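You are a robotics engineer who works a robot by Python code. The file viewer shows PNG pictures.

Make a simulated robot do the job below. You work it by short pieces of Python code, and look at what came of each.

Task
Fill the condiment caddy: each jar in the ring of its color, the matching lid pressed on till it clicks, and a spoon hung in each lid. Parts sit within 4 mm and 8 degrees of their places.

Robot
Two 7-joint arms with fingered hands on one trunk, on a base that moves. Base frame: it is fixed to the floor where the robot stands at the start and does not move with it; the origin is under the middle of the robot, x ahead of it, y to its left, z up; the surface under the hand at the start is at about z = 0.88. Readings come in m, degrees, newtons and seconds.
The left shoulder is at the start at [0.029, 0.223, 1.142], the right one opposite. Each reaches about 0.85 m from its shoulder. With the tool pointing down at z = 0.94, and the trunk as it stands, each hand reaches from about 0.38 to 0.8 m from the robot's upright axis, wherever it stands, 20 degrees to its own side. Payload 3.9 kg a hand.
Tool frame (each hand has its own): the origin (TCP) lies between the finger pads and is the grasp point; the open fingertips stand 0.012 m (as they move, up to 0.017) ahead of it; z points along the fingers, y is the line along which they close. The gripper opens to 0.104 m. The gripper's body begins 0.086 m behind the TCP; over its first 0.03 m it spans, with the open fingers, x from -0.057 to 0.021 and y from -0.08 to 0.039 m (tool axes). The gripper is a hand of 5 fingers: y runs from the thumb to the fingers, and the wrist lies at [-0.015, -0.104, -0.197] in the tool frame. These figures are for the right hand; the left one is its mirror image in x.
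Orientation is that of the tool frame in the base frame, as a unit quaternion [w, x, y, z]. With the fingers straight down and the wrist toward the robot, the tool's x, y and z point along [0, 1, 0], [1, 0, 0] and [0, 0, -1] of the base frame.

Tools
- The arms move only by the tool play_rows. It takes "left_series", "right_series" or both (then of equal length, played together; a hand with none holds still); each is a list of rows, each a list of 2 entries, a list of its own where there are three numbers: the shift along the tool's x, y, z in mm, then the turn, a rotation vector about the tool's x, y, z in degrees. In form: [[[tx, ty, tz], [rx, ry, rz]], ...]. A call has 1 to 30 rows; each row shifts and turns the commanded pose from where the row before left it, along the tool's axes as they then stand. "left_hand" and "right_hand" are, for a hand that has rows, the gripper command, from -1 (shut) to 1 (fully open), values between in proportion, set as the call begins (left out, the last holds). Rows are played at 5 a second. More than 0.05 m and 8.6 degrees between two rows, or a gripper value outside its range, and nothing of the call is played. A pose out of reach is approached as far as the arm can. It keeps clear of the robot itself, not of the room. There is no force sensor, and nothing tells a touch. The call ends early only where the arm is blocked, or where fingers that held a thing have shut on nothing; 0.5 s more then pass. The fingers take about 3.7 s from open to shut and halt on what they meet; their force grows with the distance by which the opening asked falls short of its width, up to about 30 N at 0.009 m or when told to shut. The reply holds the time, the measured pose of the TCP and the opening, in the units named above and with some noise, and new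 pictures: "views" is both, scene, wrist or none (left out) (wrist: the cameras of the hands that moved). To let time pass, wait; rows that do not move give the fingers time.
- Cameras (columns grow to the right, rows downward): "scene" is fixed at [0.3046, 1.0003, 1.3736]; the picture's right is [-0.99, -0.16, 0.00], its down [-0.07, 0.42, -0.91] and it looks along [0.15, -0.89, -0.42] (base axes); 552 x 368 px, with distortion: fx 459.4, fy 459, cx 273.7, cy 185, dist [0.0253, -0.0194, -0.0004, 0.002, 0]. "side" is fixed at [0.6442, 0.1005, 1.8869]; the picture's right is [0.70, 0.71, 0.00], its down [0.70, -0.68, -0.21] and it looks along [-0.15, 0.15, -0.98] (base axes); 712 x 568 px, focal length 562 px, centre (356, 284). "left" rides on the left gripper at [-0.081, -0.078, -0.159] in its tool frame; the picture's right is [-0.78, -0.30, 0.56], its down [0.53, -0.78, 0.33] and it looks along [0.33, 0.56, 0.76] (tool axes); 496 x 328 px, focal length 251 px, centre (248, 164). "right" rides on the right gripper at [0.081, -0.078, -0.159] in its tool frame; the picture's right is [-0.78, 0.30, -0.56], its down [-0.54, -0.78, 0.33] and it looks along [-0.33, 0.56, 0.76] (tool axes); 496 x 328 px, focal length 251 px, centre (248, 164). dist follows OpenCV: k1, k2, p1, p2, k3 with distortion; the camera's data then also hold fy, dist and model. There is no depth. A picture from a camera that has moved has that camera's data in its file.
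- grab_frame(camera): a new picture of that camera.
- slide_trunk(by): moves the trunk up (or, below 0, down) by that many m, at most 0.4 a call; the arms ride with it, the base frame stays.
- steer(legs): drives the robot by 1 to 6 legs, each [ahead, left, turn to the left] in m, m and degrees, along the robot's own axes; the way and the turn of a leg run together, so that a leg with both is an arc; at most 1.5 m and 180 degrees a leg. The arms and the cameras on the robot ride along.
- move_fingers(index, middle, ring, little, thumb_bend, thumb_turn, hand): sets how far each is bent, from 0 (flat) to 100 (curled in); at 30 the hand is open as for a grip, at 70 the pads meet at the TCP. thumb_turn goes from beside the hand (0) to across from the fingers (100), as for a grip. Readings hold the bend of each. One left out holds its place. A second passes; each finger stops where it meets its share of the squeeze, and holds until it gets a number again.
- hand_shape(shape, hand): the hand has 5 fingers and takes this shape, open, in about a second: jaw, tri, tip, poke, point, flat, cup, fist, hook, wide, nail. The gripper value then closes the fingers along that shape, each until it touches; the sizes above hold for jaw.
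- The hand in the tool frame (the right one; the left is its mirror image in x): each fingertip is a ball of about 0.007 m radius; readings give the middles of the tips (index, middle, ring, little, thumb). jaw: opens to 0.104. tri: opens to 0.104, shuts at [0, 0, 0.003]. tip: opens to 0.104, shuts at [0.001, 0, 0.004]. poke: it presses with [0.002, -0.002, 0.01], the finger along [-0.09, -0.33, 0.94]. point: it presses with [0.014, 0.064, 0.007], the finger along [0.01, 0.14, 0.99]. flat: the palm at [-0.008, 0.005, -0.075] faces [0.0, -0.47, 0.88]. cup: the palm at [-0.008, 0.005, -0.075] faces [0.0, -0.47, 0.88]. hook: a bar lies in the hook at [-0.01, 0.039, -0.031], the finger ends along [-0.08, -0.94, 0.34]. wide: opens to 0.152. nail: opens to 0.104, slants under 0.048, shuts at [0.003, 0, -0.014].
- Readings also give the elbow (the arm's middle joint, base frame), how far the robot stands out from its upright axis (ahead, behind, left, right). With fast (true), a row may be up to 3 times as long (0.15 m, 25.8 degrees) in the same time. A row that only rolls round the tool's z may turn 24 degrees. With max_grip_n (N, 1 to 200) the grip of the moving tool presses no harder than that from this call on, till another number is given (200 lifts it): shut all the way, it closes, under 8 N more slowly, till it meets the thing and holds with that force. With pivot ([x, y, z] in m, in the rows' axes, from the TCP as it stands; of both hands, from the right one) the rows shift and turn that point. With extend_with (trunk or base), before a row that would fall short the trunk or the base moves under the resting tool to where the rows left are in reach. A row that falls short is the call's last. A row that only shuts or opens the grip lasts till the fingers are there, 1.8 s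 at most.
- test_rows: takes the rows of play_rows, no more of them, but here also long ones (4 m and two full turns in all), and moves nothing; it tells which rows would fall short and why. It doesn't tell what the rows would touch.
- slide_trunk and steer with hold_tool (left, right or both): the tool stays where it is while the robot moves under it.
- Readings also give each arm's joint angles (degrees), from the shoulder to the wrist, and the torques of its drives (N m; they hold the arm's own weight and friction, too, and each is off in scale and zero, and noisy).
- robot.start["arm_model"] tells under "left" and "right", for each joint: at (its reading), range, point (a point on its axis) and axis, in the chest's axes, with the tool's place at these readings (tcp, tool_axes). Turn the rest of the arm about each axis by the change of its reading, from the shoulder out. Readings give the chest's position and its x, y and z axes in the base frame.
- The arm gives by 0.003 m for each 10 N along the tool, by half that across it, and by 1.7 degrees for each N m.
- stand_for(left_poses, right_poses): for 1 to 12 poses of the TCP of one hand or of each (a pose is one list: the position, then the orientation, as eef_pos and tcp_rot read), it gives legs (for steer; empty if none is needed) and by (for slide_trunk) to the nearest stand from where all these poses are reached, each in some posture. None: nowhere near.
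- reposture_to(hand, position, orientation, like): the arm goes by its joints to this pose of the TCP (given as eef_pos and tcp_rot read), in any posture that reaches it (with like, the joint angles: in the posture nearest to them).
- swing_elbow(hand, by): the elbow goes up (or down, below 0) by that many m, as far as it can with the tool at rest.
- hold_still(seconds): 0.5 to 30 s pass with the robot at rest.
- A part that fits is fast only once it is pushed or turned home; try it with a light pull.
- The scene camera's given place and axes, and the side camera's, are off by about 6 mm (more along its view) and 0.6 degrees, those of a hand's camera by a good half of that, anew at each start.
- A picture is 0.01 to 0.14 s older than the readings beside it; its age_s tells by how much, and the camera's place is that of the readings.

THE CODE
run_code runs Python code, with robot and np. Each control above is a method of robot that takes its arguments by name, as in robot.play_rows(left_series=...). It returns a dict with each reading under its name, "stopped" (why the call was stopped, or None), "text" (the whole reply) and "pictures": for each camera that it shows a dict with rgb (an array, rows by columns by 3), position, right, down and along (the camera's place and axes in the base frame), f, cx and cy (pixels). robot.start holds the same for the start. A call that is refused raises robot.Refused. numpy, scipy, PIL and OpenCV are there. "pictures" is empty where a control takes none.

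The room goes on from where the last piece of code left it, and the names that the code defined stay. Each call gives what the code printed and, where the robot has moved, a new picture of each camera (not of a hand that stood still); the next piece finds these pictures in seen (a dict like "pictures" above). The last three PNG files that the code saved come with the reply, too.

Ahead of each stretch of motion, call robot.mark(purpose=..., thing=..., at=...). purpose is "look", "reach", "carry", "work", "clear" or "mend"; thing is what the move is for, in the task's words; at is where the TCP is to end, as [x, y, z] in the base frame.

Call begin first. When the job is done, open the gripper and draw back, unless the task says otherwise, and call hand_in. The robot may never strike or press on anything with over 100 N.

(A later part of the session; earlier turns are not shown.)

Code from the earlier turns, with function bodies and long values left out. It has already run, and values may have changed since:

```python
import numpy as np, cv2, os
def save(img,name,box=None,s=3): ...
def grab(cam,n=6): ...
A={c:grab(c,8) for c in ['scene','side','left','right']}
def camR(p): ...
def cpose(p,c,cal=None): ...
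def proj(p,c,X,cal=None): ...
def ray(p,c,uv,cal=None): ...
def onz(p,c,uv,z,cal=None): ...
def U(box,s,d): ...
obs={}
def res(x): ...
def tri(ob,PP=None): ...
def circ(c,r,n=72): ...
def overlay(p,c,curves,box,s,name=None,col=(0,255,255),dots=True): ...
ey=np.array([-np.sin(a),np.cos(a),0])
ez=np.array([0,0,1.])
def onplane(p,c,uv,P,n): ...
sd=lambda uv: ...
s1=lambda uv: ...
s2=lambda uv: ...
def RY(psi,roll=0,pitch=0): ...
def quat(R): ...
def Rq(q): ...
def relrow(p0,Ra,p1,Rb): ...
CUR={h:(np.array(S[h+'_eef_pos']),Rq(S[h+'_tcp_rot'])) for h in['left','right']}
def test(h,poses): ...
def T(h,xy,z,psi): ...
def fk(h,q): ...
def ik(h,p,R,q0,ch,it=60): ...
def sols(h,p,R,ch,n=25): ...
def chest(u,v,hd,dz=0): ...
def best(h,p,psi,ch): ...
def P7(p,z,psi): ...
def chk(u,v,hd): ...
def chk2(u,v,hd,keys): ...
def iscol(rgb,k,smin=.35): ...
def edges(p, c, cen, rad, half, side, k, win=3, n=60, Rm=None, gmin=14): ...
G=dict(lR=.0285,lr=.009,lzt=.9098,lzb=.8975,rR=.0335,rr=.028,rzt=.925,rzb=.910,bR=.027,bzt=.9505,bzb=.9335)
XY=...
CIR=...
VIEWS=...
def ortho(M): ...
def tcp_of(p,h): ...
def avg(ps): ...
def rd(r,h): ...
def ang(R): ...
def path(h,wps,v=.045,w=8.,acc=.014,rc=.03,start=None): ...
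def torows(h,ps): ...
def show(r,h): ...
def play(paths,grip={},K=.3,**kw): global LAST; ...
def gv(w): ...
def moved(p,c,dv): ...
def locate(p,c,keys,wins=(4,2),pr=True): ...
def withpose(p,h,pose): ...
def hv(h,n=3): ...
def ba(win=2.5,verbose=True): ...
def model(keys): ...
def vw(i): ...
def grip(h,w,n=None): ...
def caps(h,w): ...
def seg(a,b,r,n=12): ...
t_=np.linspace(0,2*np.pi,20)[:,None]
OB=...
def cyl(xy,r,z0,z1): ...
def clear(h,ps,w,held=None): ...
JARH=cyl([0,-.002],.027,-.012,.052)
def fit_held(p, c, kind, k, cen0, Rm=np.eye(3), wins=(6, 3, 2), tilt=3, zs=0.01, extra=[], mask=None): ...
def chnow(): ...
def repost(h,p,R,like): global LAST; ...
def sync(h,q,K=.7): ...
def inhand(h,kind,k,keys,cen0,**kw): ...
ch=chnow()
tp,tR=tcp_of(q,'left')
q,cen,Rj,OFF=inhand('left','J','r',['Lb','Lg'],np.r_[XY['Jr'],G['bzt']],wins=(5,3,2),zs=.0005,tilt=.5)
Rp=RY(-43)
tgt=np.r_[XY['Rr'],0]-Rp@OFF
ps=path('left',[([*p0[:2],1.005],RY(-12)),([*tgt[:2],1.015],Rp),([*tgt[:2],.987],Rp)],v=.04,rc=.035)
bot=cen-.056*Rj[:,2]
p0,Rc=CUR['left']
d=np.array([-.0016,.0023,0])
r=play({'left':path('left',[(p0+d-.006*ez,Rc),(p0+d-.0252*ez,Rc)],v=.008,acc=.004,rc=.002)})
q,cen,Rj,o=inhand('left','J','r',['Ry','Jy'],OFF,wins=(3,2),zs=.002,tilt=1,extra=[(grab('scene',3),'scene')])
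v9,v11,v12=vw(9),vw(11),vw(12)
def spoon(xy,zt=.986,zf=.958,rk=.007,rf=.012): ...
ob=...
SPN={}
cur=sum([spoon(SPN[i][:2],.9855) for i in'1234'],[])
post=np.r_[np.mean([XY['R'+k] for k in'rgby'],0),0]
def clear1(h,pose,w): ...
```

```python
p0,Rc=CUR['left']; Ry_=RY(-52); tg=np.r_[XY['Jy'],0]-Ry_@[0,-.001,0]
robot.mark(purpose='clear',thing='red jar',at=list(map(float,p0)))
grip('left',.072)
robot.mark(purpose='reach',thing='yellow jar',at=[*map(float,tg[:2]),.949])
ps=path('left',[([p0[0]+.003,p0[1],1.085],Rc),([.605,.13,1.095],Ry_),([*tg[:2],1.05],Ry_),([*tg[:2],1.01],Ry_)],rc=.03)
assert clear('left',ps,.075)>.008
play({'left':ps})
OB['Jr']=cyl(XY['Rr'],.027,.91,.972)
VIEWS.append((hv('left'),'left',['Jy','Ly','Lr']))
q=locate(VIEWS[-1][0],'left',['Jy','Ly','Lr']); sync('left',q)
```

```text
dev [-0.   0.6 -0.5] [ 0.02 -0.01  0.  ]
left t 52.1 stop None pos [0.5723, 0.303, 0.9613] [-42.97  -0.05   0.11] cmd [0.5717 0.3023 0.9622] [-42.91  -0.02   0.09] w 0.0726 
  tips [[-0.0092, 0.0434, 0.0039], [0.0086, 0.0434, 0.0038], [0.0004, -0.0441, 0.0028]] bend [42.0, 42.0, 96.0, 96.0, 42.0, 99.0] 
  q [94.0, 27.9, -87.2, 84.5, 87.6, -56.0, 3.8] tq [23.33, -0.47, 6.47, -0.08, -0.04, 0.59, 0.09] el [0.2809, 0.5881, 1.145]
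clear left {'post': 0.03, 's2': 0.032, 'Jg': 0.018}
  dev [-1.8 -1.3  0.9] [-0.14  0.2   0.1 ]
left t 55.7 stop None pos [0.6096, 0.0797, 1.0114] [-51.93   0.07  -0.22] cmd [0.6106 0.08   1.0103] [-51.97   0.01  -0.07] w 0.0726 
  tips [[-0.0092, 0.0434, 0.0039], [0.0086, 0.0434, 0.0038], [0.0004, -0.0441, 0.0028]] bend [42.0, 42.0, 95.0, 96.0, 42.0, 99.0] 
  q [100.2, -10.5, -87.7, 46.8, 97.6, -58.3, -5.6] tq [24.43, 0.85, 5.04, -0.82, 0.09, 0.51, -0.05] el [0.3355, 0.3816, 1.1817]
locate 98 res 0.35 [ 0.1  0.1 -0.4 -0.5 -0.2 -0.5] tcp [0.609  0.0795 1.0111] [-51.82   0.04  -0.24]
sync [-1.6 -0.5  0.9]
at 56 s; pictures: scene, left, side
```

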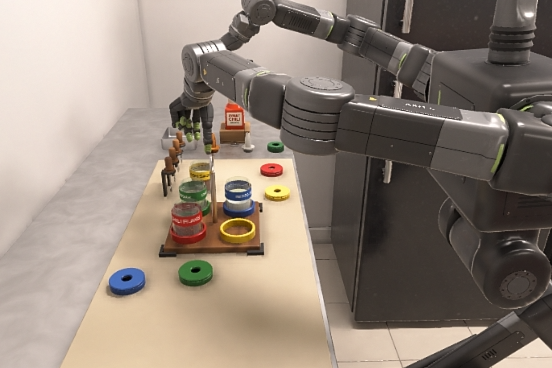

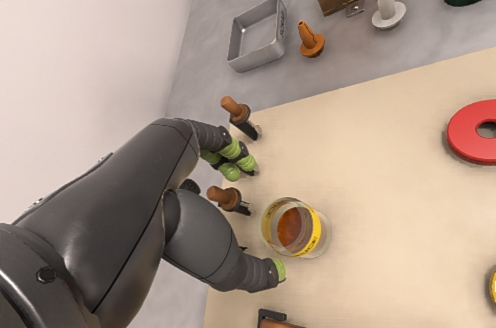

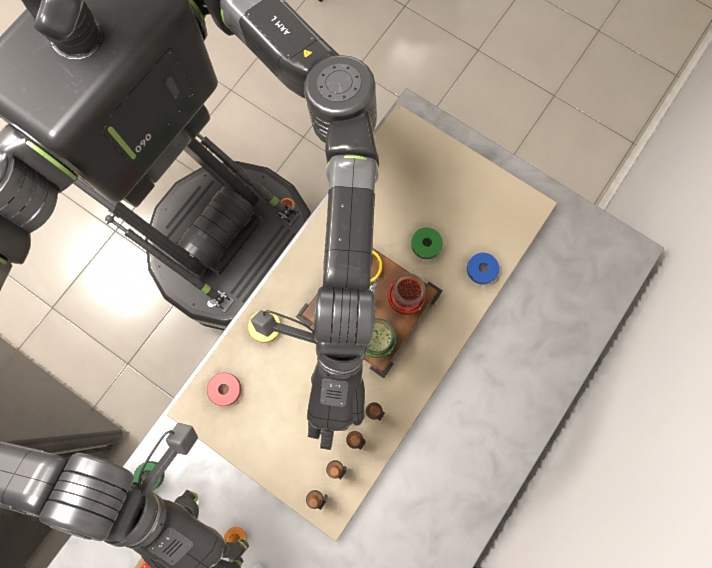

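```python
ps=path('left',[([*tg[:2],.948],Ry_)],v=.025,acc=.01); clear('left',ps,.07)
play({'left':ps},{'left':gv(.068)})
q=locate(hv('left'),'left',['Jy','Lr']); tp,tR=tcp_of(q,'left'); o=tR.T@(np.r_[XY['Jy'],G['bzt']]-tp); print(o)
assert np.linalg.norm(o[:2])<.004
r=grip('left',0,15); assert .04<r['left_grip_width']<.056
q,cen,Rj,OFF=inhand('left','J','y',['Jy','Lr'],np.r_[XY['Jy'],G['bzt']],wins=(5,3,2),zs=.0005,tilt=.5)
Rp=RY(43); tgt=np.r_[XY['Ry'],0]-Rp@OFF; p0=CUR['left'][0]
ps=path('left',[([p0[0]-.008,p0[1],1.05],Ry_),([.445,.19,1.06],RY(-5)),([.455,.275,1.05],RY(35)),([*tgt[:2],1.02],Rp),([*tgt[:2],.99],Rp)],v=.04,rc=.03)
print(len(ps)); clear('left',ps,.05,JARH); print(robot.test_rows(left_series=torows('left',ps))['text'])
```

```text
clear left {'s1': 0.013, 's2': 0.013, 's3': 0.032}
  dev [ 1.5  1.3 -2.7] [ 0.01 -0.12  0.1 ]
left t 57.1 stop None pos [0.6133, 0.0816, 0.9455] [-51.93  -0.04   0.11] cmd [0.6115 0.0808 0.9472] [-51.97  -0.02   0.03] w 0.0687 
  tips [[-0.0092, 0.0405, 0.0039], [0.0087, 0.0411, 0.0041], [0.0003, -0.0413, 0.0027]] bend [44.0, 44.0, 95.0, 96.0, 44.0, 99.0] 
  q [95.0, -9.7, -92.2, 48.3, 95.9, -51.9, -5.8] tq [24.44, -0.09, 5.08, -0.16, -0.06, 0.67, 0.14] el [0.3383, 0.3857, 1.1456]
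locate 63 res 0.24 [-0.1  0.4 -0.3 -0.2  0.   0.2] tcp [0.6125 0.0823 0.9455] [-51.91  -0.05   0.12]
[-0.00222345 -0.00040816 -0.00330083]
  dev [ 1.2  1.  -1.8] [-0.05 -0.16  0.09]
left t 59.0 stop None pos [0.6135, 0.0817, 0.9456] [-51.93  -0.18   0.18] cmd [0.6119 0.0811 0.9466] [-51.94  -0.06   0.06] w 0.0447 
  tips [[-0.009, 0.0294, 0.0045], [0.0096, 0.0264, 0.0038], [-0.0004, -0.0323, 0.0033]] bend [53.0, 55.0, 99.0, 100.0, 53.0, 100.0] 
  q [95.0, -9.7, -92.2, 48.3, 95.9, -51.9, -5.7] tq [24.23, 0.0, 5.23, -0.23, 0.05, 0.58, 0.05] el [0.3383, 0.3857, 1.1456]
locate 58 res 0.3 [-0.7 -0.  -0.5  0.3  0.1  1.8] tcp [0.6131 0.082  0.9462] [-52.06  -0.11   0.22]
sync [ 1.2  0.9 -0.5]
held [0.6105 0.0813 0.9486] tilt [ 0.1 -0.3  0. ] n 89 res 0.18 sd [0.2 0.1 0.5] [0.3 0.2]
off [-0.0025 -0.0011 -0.0025]
18
clear left {'post': 0.029, 's1': 0.011, 's2': 0.013, 's3': 0.037, 'Jb': 0.032, 'Jr': 0.03}
every row is in reach
left fingertips at the last pose, as now bent (base frame): [[0.509, 0.301, 0.986], [0.495, 0.313, 0.986], [0.46, 0.301, 1.051], [0.452, 0.309, 1.057], [0.458, 0.266, 0.987]]
at 59 s; pictures: scene, left, side
```

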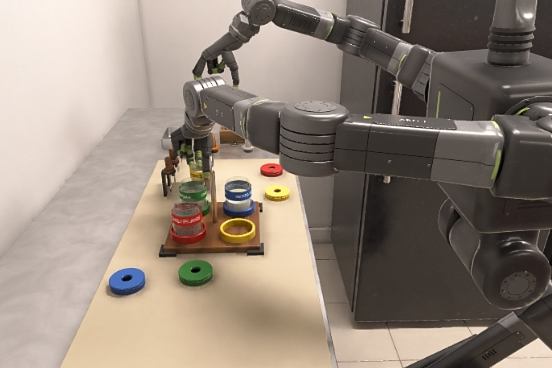

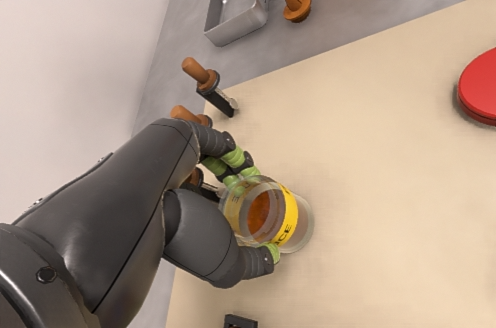

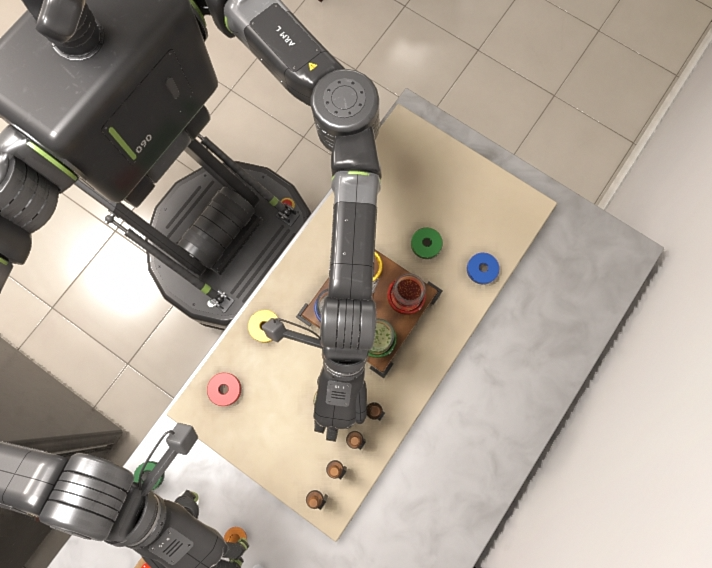

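```python
robot.mark(purpose='carry',thing='yellow jar',at=[*map(float,tgt[:2]),0.962])
r=play({'left':ps})
q,cen,Rj,o=inhand('left','J','y',['Rb','Rg','Rr','Ly'],OFF,wins=(4,3,2),zs=.0005,tilt=1,extra=[(grab('scene',3),'scene')])
bot=cen-.056*Rj[:,2]; print('bottom',bot,'ring',XY['Ry'])
cv=model(['Rr','Ry','Rg','Rb'])+[circ(cen,G['bR']),circ(cen-.02*Rj[:,2],G['bR']),circ(bot,.026)]
overlay(q,'left',cv,(196,70,476,300),5,'a.png'); overlay(grab('scene',3),'scene',cv,(160,150,280,270),8,'b.png');
```

```text
dev [-0.3 -1.4  1.7] [ 0.21  0.04 -0.31]
left t 63.0 stop None pos [0.4803, 0.2866, 0.9919] [42.61 -0.06  0.15] cmd [0.4801 0.2868 0.9905] [42.91 -0.03  0.05] w 0.0443 
  tips [[-0.009, 0.0294, 0.0045], [0.0096, 0.0264, 0.0038], [-0.0013, -0.0324, 0.0037]] bend [53.0, 55.0, 100.0, 100.0, 54.0, 100.0] 
  q [121.9, 10.5, -112.0, 103.7, 81.7, -87.7, 122.2] tq [20.61, 0.73, 5.51, -2.27, -0.67, -0.4, 0.04] el [0.2864, 0.4959, 1.2883]
locate 145 res 0.62 [-0.2 -0.8 -0.1 -0.4  1.1 -1. ] tcp [0.4806 0.2856 0.9918] [42.77 -0.05  0.03]
sync [ 0.5 -1.2  1.3]
held [0.4818 0.2823 0.9946] tilt [ 0.7 -0.1  0. ] n 195 res 0.2 sd [0.1 0.1 0.1] [0.2 0.4]
off [-0.0032 -0.0013 -0.0027]
bottom [0.48186109 0.28305445 0.93857034] ring [0.48112843 0.28461896]
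at 63 s; pictures: scene, left, side, a.png, b.png
```

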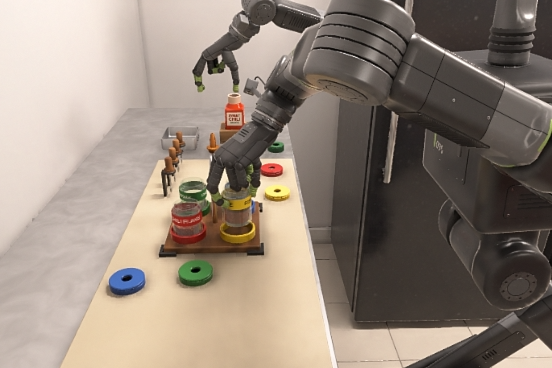

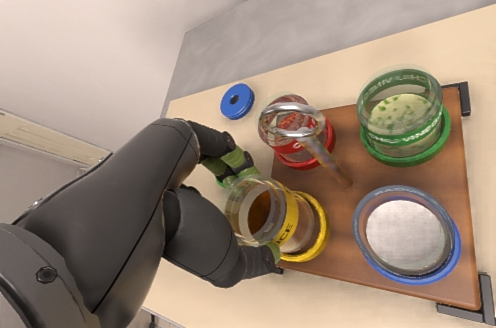

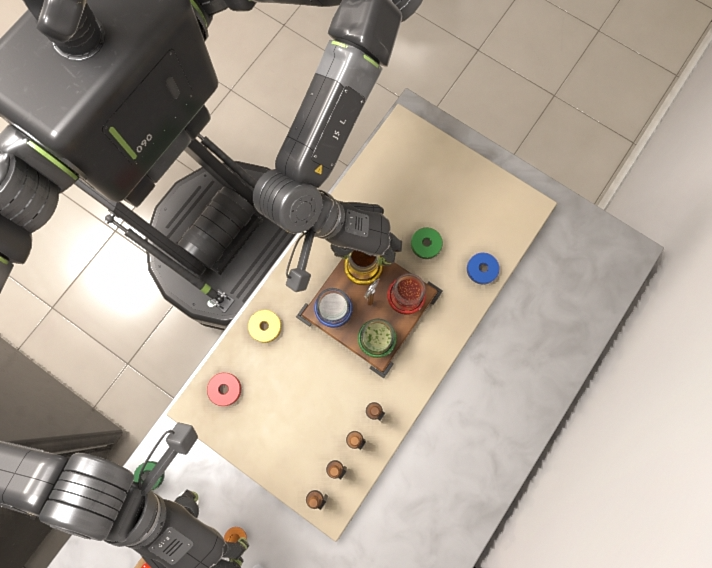

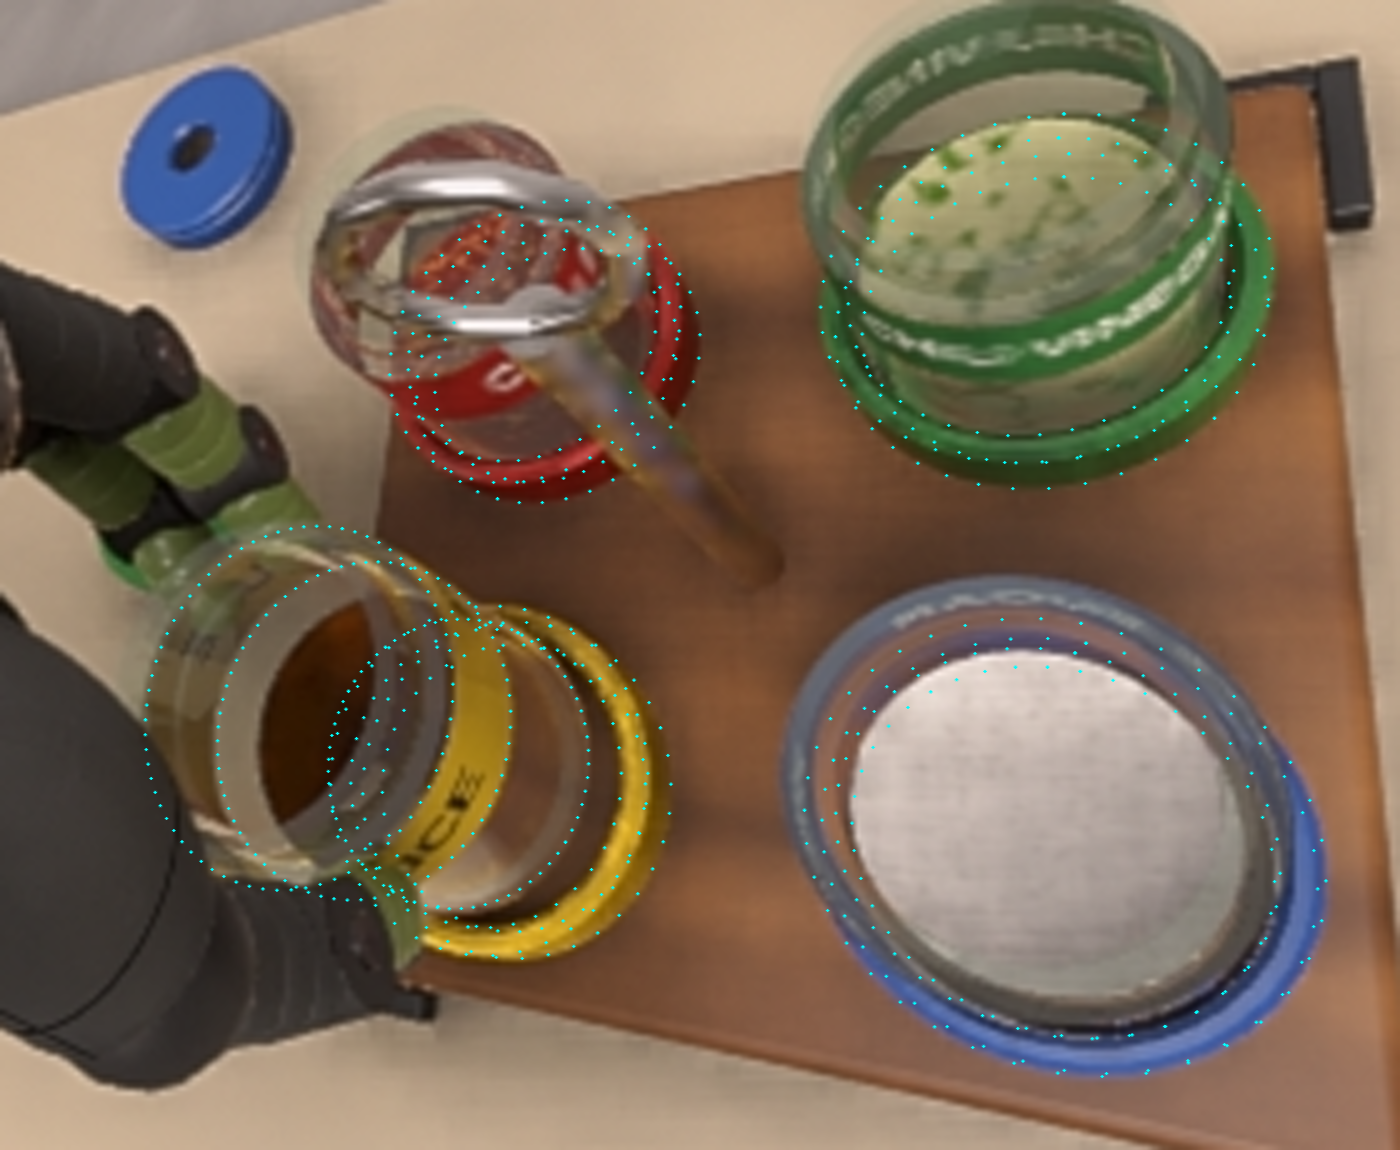

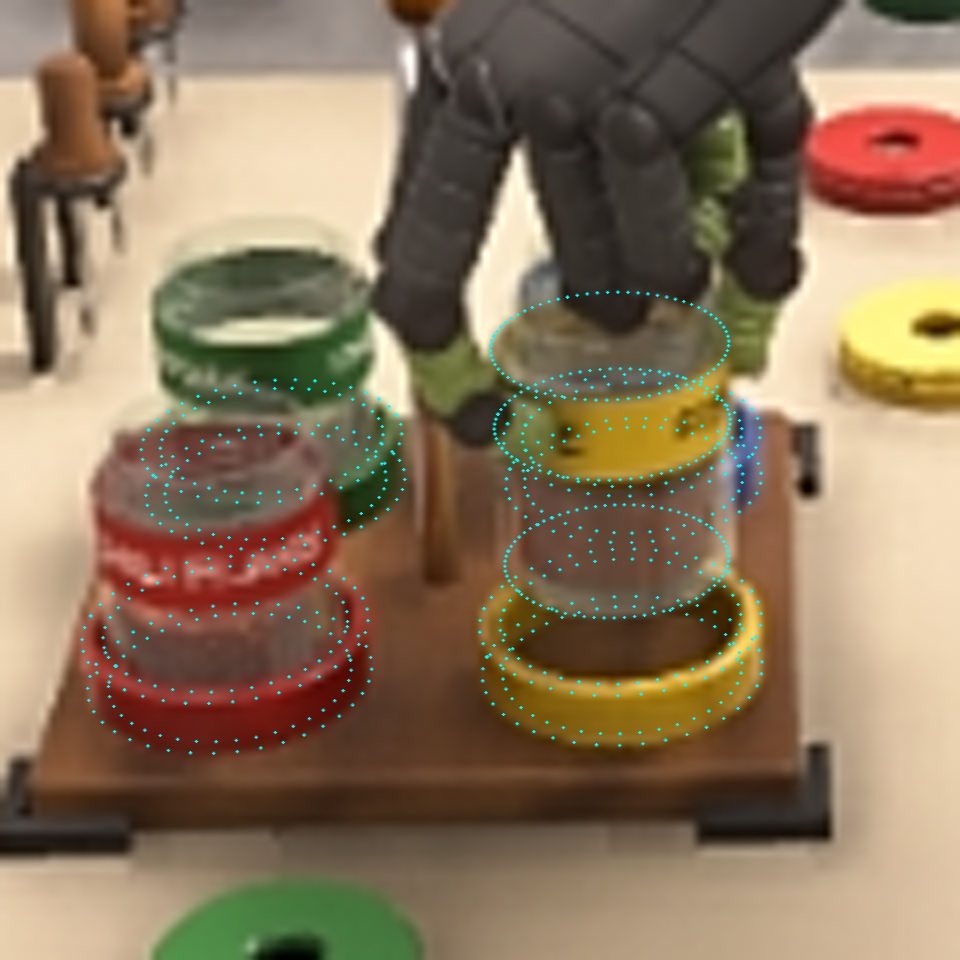

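```python
VY=q
p0,Rc=CUR['left']; d=np.array([-.0006,.0012,0])
r=play({'left':path('left',[(p0+d-.010*ez,Rc),(p0+d-.029*ez,Rc)],v=.009,acc=.004,rc=.002)})
CIR['Q']=[('rR','rzb',1,1)]
for k in'rgby': XY['Q'+k]=XY['R'+k]
q,cen,Rj,o=inhand('left','J','y',['Qb','Qg','Qr','Qy','Lb'],OFF,wins=(3,2),zs=.002,tilt=1,extra=[(grab('scene',3),'scene')])
```

```text
dev [-0.1  1.9 -0.3] [ 0.1   0.03 -0.2 ]
left t 64.5 stop None pos [0.4812, 0.2893, 0.9613] [42.61 -0.06  0.15] cmd [0.4798 0.2877 0.9624] [42.78 -0.05  0.07] w 0.0438 
  tips [[-0.009, 0.0294, 0.0045], [0.0096, 0.0264, 0.0038], [-0.0013, -0.0324, 0.0037]] bend [53.0, 55.0, 100.0, 100.0, 55.0, 100.0] 
  q [119.6, 10.1, -114.7, 104.6, 78.8, -85.4, 124.8] tq [19.96, 1.75, 5.06, -1.47, -0.77, -0.57, 0.07] el [0.2979, 0.4939, 1.2752]
locate 100 res 0.35 [ 0.5 -0.9 -0.2  0.3 -0.1 -0.2] tcp [0.4808 0.2887 0.9623] [42.65 -0.13  0.12]
sync [ 1.  1. -0.]
held [0.4818 0.2854 0.9653] tilt [ 0.2 -0.3  0. ] n 194 res 0.2 sd [0.1 0.1 0.1] [0.3 0.4]
off [-0.0031 -0.0015 -0.003 ]
at 65 s; pictures: scene, left, side
```

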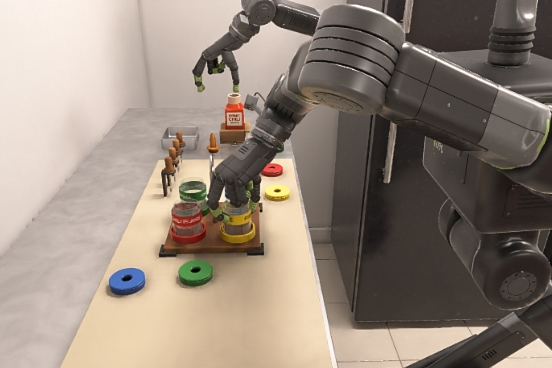

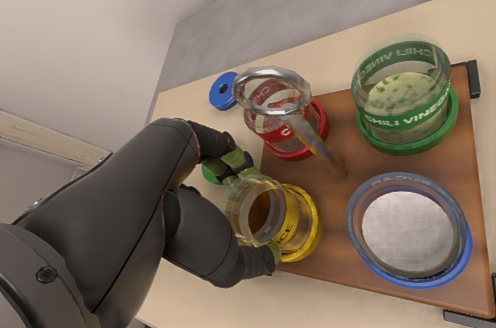

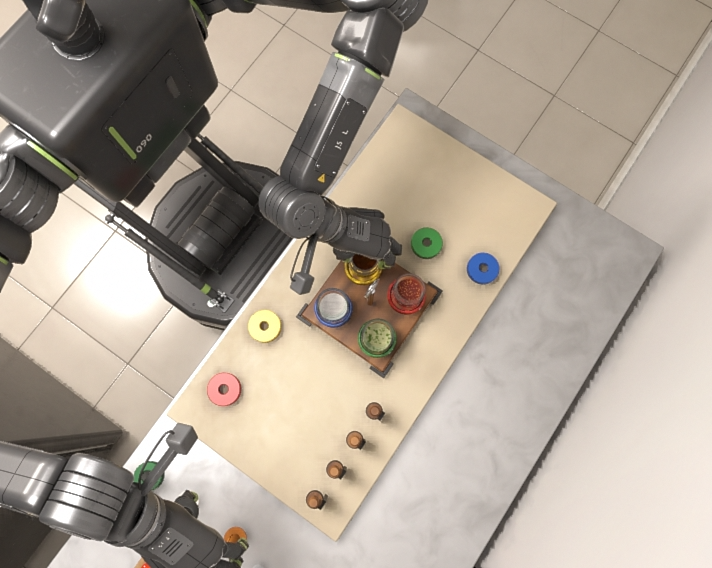

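```python
p0,Rc=CUR['left']; Rg_=RY(-10); tg=np.r_[XY['Ly'],0]-Rg_@[0,-.001,0]
robot.mark(purpose='clear',thing='yellow jar',at=list(map(float,p0)))
grip('left',.072)
robot.mark(purpose='reach',thing='yellow lid',at=[*map(float,tg[:2]),.905])
ps=path('left',[([p0[0]-.002,p0[1],1.02],Rc),([.435,.21,1.025],RY(20)),([*tg[:2],1.0],Rg_),([*tg[:2],.928],Rg_)],rc=.03)
assert clear('left',ps,.076)>.008
play({'left':ps},{'left':gv(.076)})
OB['Jy']=cyl(XY['Ry'],.027,.91,.972)
VIEWS.append((hv('left'),'left',['Ly','Lr']))
q=locate(VIEWS[-1][0],'left',['Ly','Lr']); sync('left',q)
tp,tR=tcp_of(q,'left'); print(tR.T@(np.r_[XY['Ly'],G['lzt']]-tp))
overlay(q,'left',model(['Ly','Lr']),(196,70,476,300),5,'a.png');
```

```text
dev [-0.7  0.7 -0.3] [ 0.03 -0.03 -0.06]
left t 66.2 stop None pos [0.4812, 0.2894, 0.9612] [42.61 -0.1   0.05] cmd [0.4803 0.2886 0.9623] [42.69 -0.1   0.09] w 0.072 
  tips [[-0.0097, 0.0429, 0.004], [0.009, 0.0429, 0.0035], [0.0006, -0.0441, 0.0032]] bend [42.0, 43.0, 95.0, 97.0, 42.0, 99.0] 
  q [119.6, 10.0, -114.7, 104.6, 78.8, -85.5, 124.8] tq [19.73, 1.12, 5.51, -1.59, -0.52, -0.46, 0.03] el [0.2979, 0.4939, 1.2752]
clear left {'post': 0.015, 'Jb': 0.03, 'Jr': 0.015}
  dev [-0.9  1.  -0.3] [-0.24  0.22  0.42]
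left t 69.2 stop None pos [0.435, 0.0879, 0.9272] [-9.57  0.22 -0.26] cmd [0.4352 0.087  0.9279] [-9.87  0.05 -0.08] w 0.0761 
  tips [[-0.0092, 0.045, 0.0046], [0.0084, 0.0452, 0.0037], [0.0004, -0.0456, 0.0023]] bend [41.0, 41.0, 95.0, 96.0, 40.0, 99.0] 
  q [98.3, -3.1, -96.6, 102.5, 55.7, -80.6, 90.9] tq [19.01, -0.56, 6.03, -0.19, -0.69, -0.04, 0.09] el [0.3391, 0.4237, 1.1689]
locate 167 res 0.34 [-0.   0.2 -0.6  0.  -0.1 -0.5] tcp [0.4341 0.0877 0.928 ] [-9.53  0.15 -0.31]
sync [-1.1  0.7  0.1]
[-0.00059447  0.00054891  0.02223302]
at 69 s; pictures: scene, left, side, a.png
```

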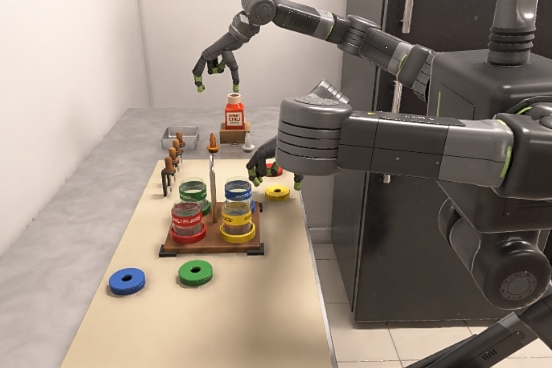

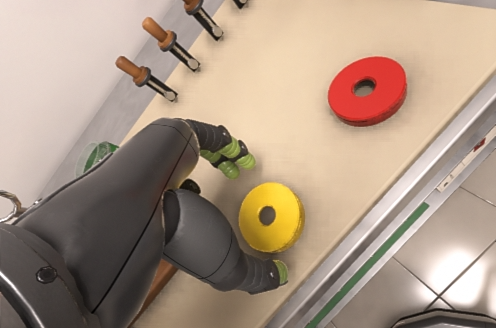

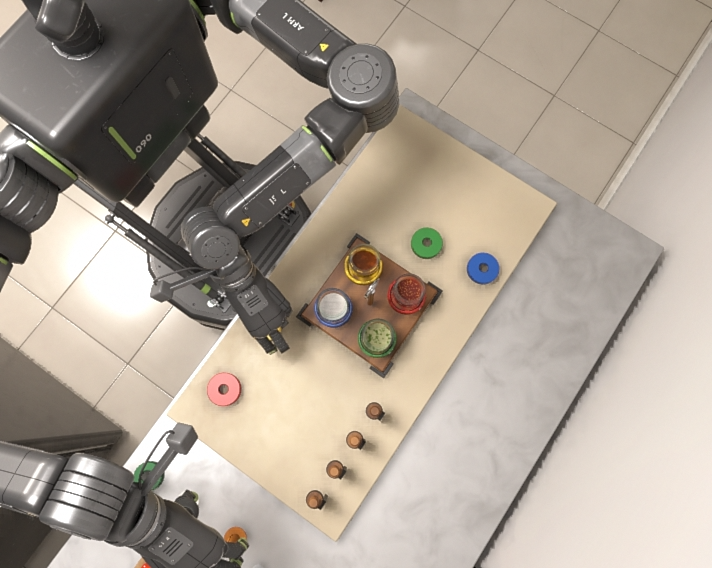

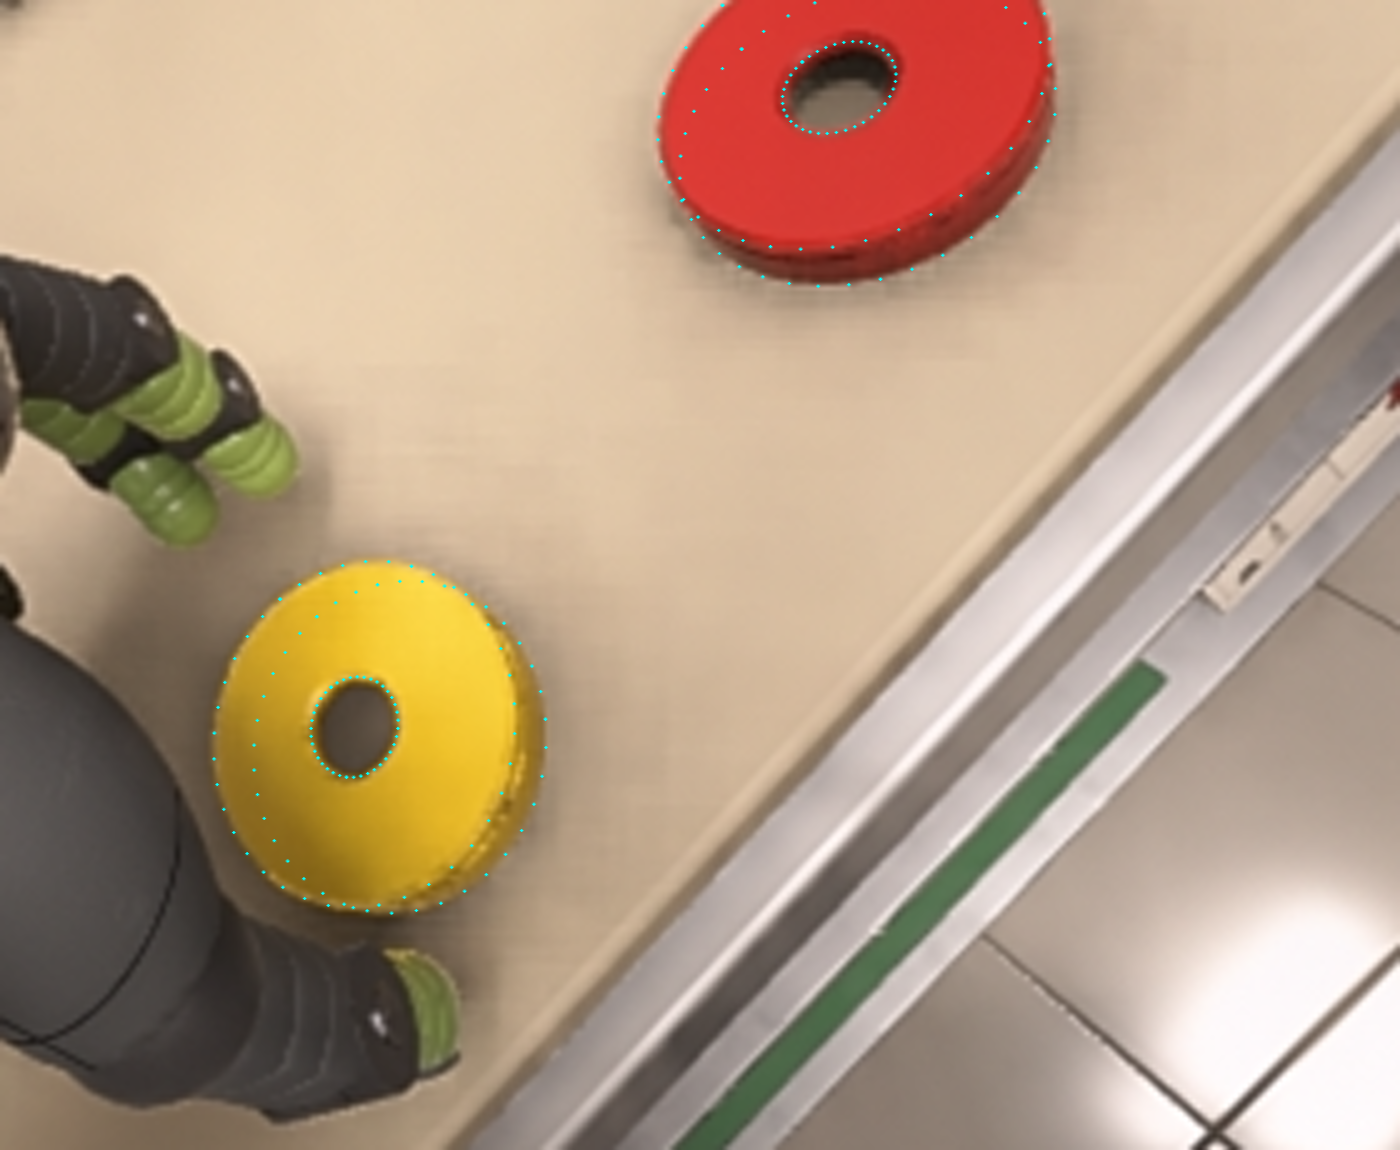

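```python
C1={c:grab(c,6) for c in['scene','side']}
play({'left':path('left',[([*tg[:2],.9056],Rg_)],v=.012,acc=.006)},{'left':gv(.068)})
q=locate(hv('left'),'left',['Ly','Lr']); tp,tR=tcp_of(q,'left'); o=tR.T@(np.r_[XY['Ly'],G['lzt']]-tp); print(o)
assert np.linalg.norm(o[:2])<.004 and abs(o[2])<.002
r=grip('left',0,15)
q,cen,Rj,OFF=inhand('left','L','y',['Lr'],np.r_[XY['Ly'],G['lzt']],wins=(6,3,2),zs=.002,tilt=3)
def lidc(cen,Rj): return [cen+(circ([0,0,z],rr,50))@Rj.T for z,rr in[(0,G['lR']),(G['lzb']-G['lzt'],G['lR']),(0,G['lr'])]]
overlay(q,'left',lidc(cen,Rj),(190,130,340,290),6,'a.png'); save(grab('scene',3)['rgb'],'b.png',(235,150,325,220),10)
```

```text
dev [ 0.8 -0.9  0.7] [-0.03 -0.13 -0.07]
left t 70.5 stop None pos [0.4374, 0.0863, 0.9064] [-10.14  -0.16   0.01] cmd [0.4357 0.0864 0.9058] [-10.02  -0.04  -0.  ] w 0.0687 
  tips [[-0.0083, 0.0415, 0.0042], [0.0091, 0.0418, 0.0034], [-0.0001, -0.0416, 0.0037]] bend [44.0, 44.0, 95.0, 96.0, 43.0, 99.0] 
  q [89.9, -3.0, -93.7, 101.6, 48.4, -84.3, 87.1] tq [18.74, -0.67, 6.04, 0.12, -0.63, 0.0, 0.11] el [0.3378, 0.4225, 1.1196]
locate 151 res 0.22 [-0.6  0.3 -0.8 -0.6 -0.3 -4.7] tcp [0.4355 0.0862 0.907 ] [-9.61 -0.28 -0.26]
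[ 0.00054437 -0.00115183  0.0012235 ]
  dev [ 0.5 -0.6  0.4] [-0.01 -0.09 -0.06]
left t 72.2 stop None pos [0.4374, 0.0863, 0.9063] [-10.14  -0.16   0.01] cmd [0.4358 0.0863 0.9059] [-10.04  -0.07  -0.  ] w 0.0483 
  tips [[-0.009, 0.0291, 0.004], [0.0081, 0.0301, 0.0038], [0.0003, -0.0342, 0.0034]] bend [53.0, 53.0, 98.0, 99.0, 52.0, 100.0] 
  q [90.0, -2.9, -93.8, 101.6, 48.5, -84.2, 87.1] tq [18.92, -1.31, 6.37, 0.27, -0.61, -0.08, 0.15] el [0.3378, 0.4225, 1.1196]
locate 81 res 0.17 [-1.3 -0.  -1.   0.1 -0.2 -0.1] tcp [0.4363 0.0865 0.9077] [-10.07  -0.17   0.01]
sync [0.4 0.3 1.8]
held [0.4363 0.088  0.9058] tilt [ 1.  -0.2  0. ] n 101 res 0.21 sd [0.3 0.2 0.6] [0.7 0.7]
off [ 0.0014 -0.0002  0.0019]
at 72 s; pictures: scene, left, side, a.png, b.png
```

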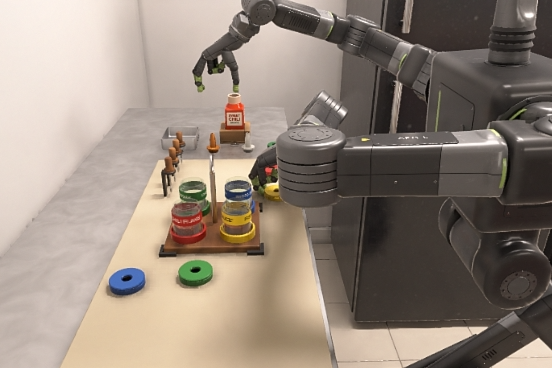

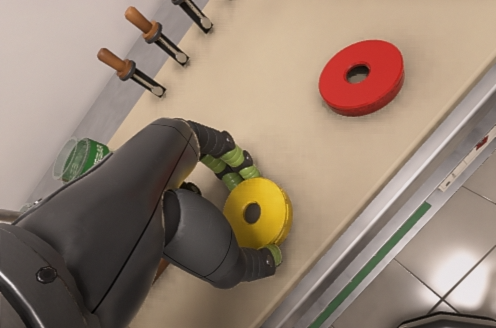

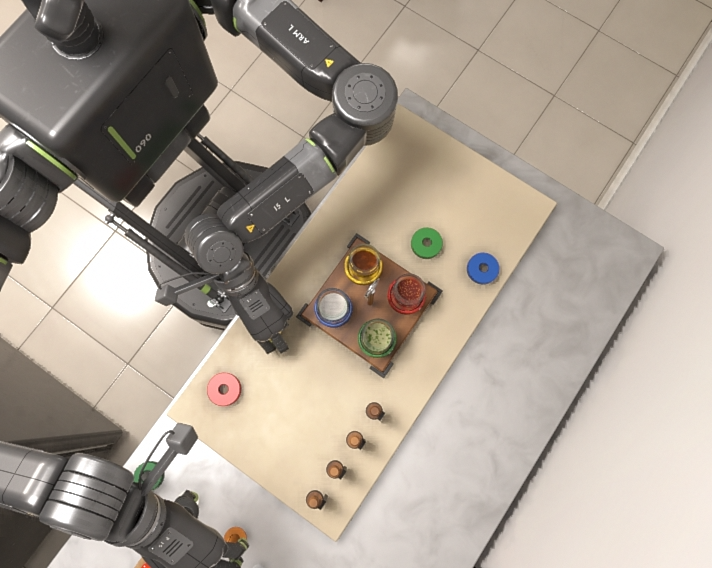

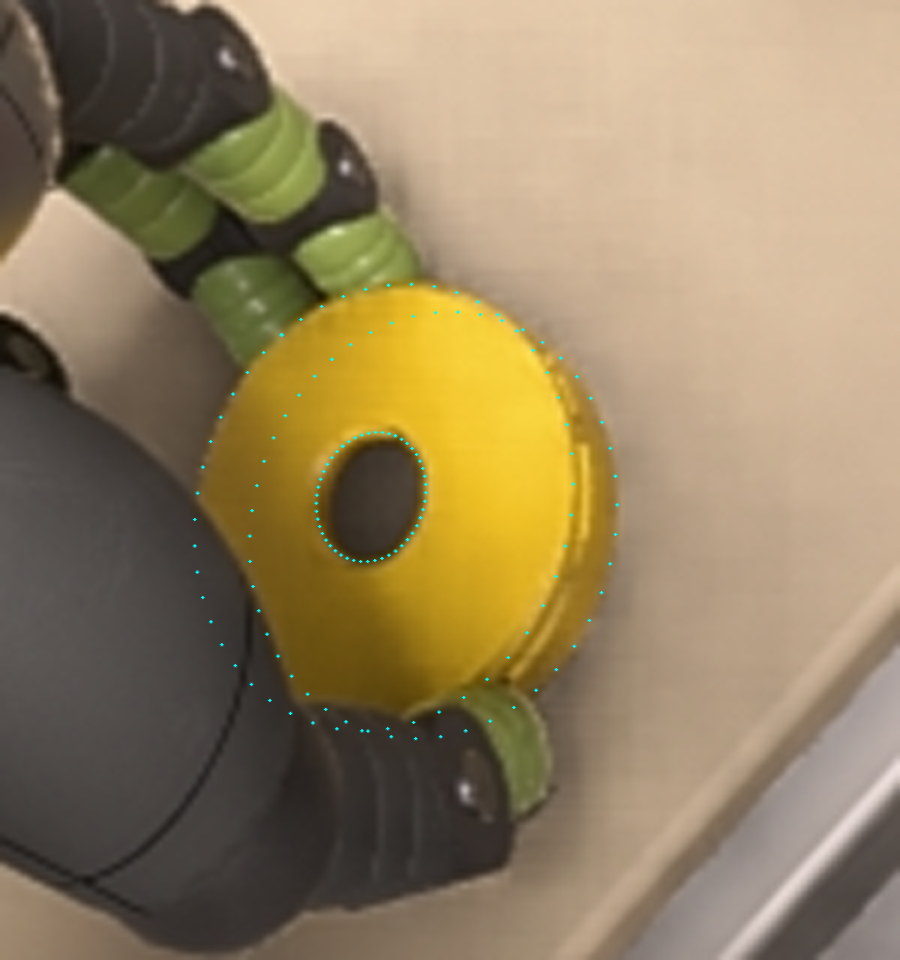

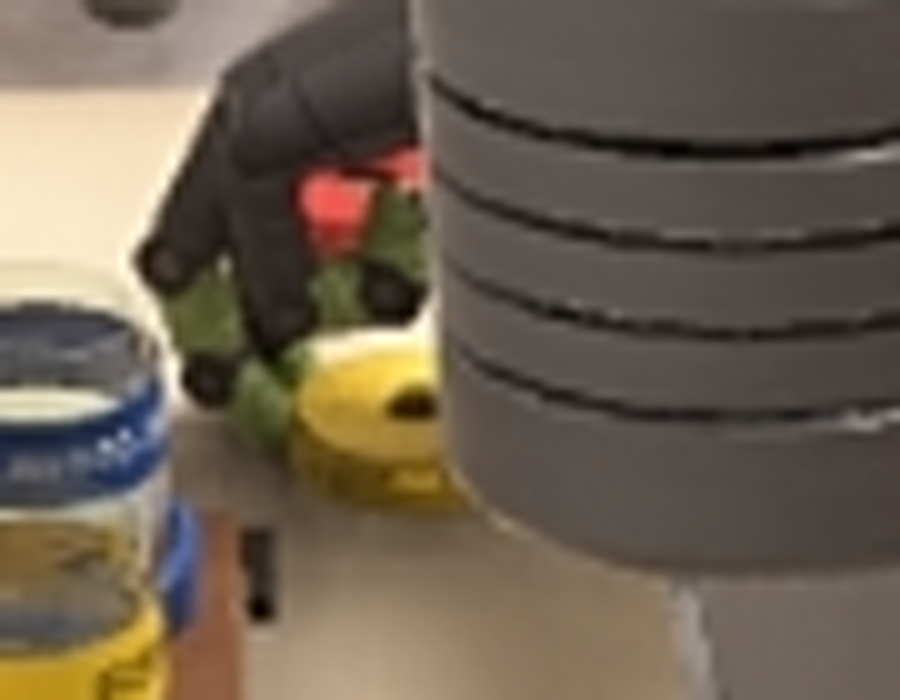

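```python
G['kzt']=G['bzt']+.0163; G['kzb']=G['bzb']+.0163
CIR['K']=[('bR','kzt',1,-1),('bR','kzb',1,1)]
for k,ex_ in[('y',[]),('r',[(VY,'left')]),('g',[(VY,'left')]),('b',[(locate(VIEWS[16][0],'left',['Ry','Jy']),'left')])]:
    c_,_=fit_held(C1['scene'],'scene','J',k,np.r_[XY['R'+k],G['kzt']],wins=(3,2),tilt=.05,zs=.0002 if k=='y' else .002,extra=ex_); XY['K'+k]=c_[:2]; print(k,((c_[:2]-XY['R'+k])*1000).round(1))
LIDH=cyl([0,0],.0285,0,.014)
OFF=np.array([.001,-.0008,.001]); Rp=RY(45); tgt=np.r_[XY['Ky'],0]-Rp@OFF; p0=CUR['left'][0]
ps=path('left',[([*p0[:2],1.0],RY(-8)),([.425,.2,1.02],RY(15)),([.45,.28,1.02],RY(40)),([*tgt[:2],1.015],Rp),([*tgt[:2],.994],Rp)],v=.04,rc=.02)
assert clear('left',ps,.052,LIDH)>.004
robot.mark(purpose='carry',thing='yellow lid',at=[*map(float,tgt[:2]),0.98])
r=play({'left':ps})
SC=grab('scene',5)
q,cen,Rj,o=inhand('left','L','y',['Qb','Qg','Qr','Qy','Lb','Kg'],OFF,wins=(4,3,2),zs=.002,tilt=3,extra=[(SC,'scene')])
cj,_=fit_held(q,'left','J','y',np.r_[XY['Ky'],G['kzt']],wins=(2.5,1.5),tilt=.05,zs=.0003,extra=[(SC,'scene')])
cv=lidc(cen,Rj)+[circ(cj,G['bR']),circ(cj-.0205*ez,G['bR']),circ(cj+.007*ez,.026)]
overlay(q,'left',cv,(190,130,350,290),6,'a.png'); overlay(SC,'scene',cv,(195,160,275,250),12,'b.png'); save(SC['rgb'],'c.png',(195,160,275,250),12)
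```

```text
locate 167 res 0.26 [ 0.4  0.2 -0.4  0.4  0.2  0.4] tcp [0.5737 0.2984 0.9882] [-42.92   0.07   0.04]
held [0.4812 0.2867 0.965 ] tilt [-0.  0.  0.] n 118 res 0.23 sd [0.2 0.4 0.2] [0. 0.]
y [0.1 2.1]
held [0.5708 0.3035 0.9649] tilt [ 0. -0.  0.] n 158 res 0.38 sd [0.1 0.2 0.1] [0. 0.]
r [-0.7  1.5]
held [0.5884 0.2121 0.9645] tilt [ 0. -0.  0.] n 150 res 0.27 sd [0.1 0.1 0.2] [0. 0.]
g [-0.4  0.4]
held [0.4994 0.1945 0.9643] tilt [-0. -0.  0.] n 171 res 0.38 sd [0.1 0.1 0.2] [0. 0.]
b [1.  0.2]
clear left {'post': 0.03, 'Jb': 0.033, 'Jr': 0.029, 'Jy': 0.008}
  dev [-1.7 -1.5 -4.1] [0.11 0.01 0.12]
left t 75.3 stop None pos [0.4808, 0.2851, 0.9906] [45.08 -0.06  0.15] cmd [0.482  0.2861 0.9928] [45.04 -0.02  0.03] w 0.048 
  tips [[-0.009, 0.0291, 0.004], [0.0081, 0.0301, 0.0038], [-0.001, -0.0337, 0.0031]] bend [53.0, 53.0, 100.0, 100.0, 53.0, 100.0] 
  q [112.7, 12.3, -102.5, 102.5, 75.3, -98.2, 122.0] tq [20.77, 0.78, 5.87, -1.56, -0.61, -0.35, 0.02] el [0.3054, 0.5077, 1.2436]
locate 160 res 0.37 [-0.  -0.7 -0.1 -0.7  0.6 -0.5] tcp [0.4813 0.2849 0.99  ] [45.19  0.01  0.02]
sync [-0.7 -1.2 -2.7]
held [0.4799 0.2844 0.9896] tilt [-0.7 -0.1  0. ] n 220 res 0.34 sd [0.1 0.1 0.1] [0.3 0.5]
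off [ 0.0007 -0.0013  0.0005]
held [0.4817 0.2854 0.9644] tilt [-0.  0.  0.] n 183 res 0.18 sd [0.1 0.1 0.1] [0. 0.]
at 75 s; pictures: scene, left, side, a.png, b.png, c.png
```

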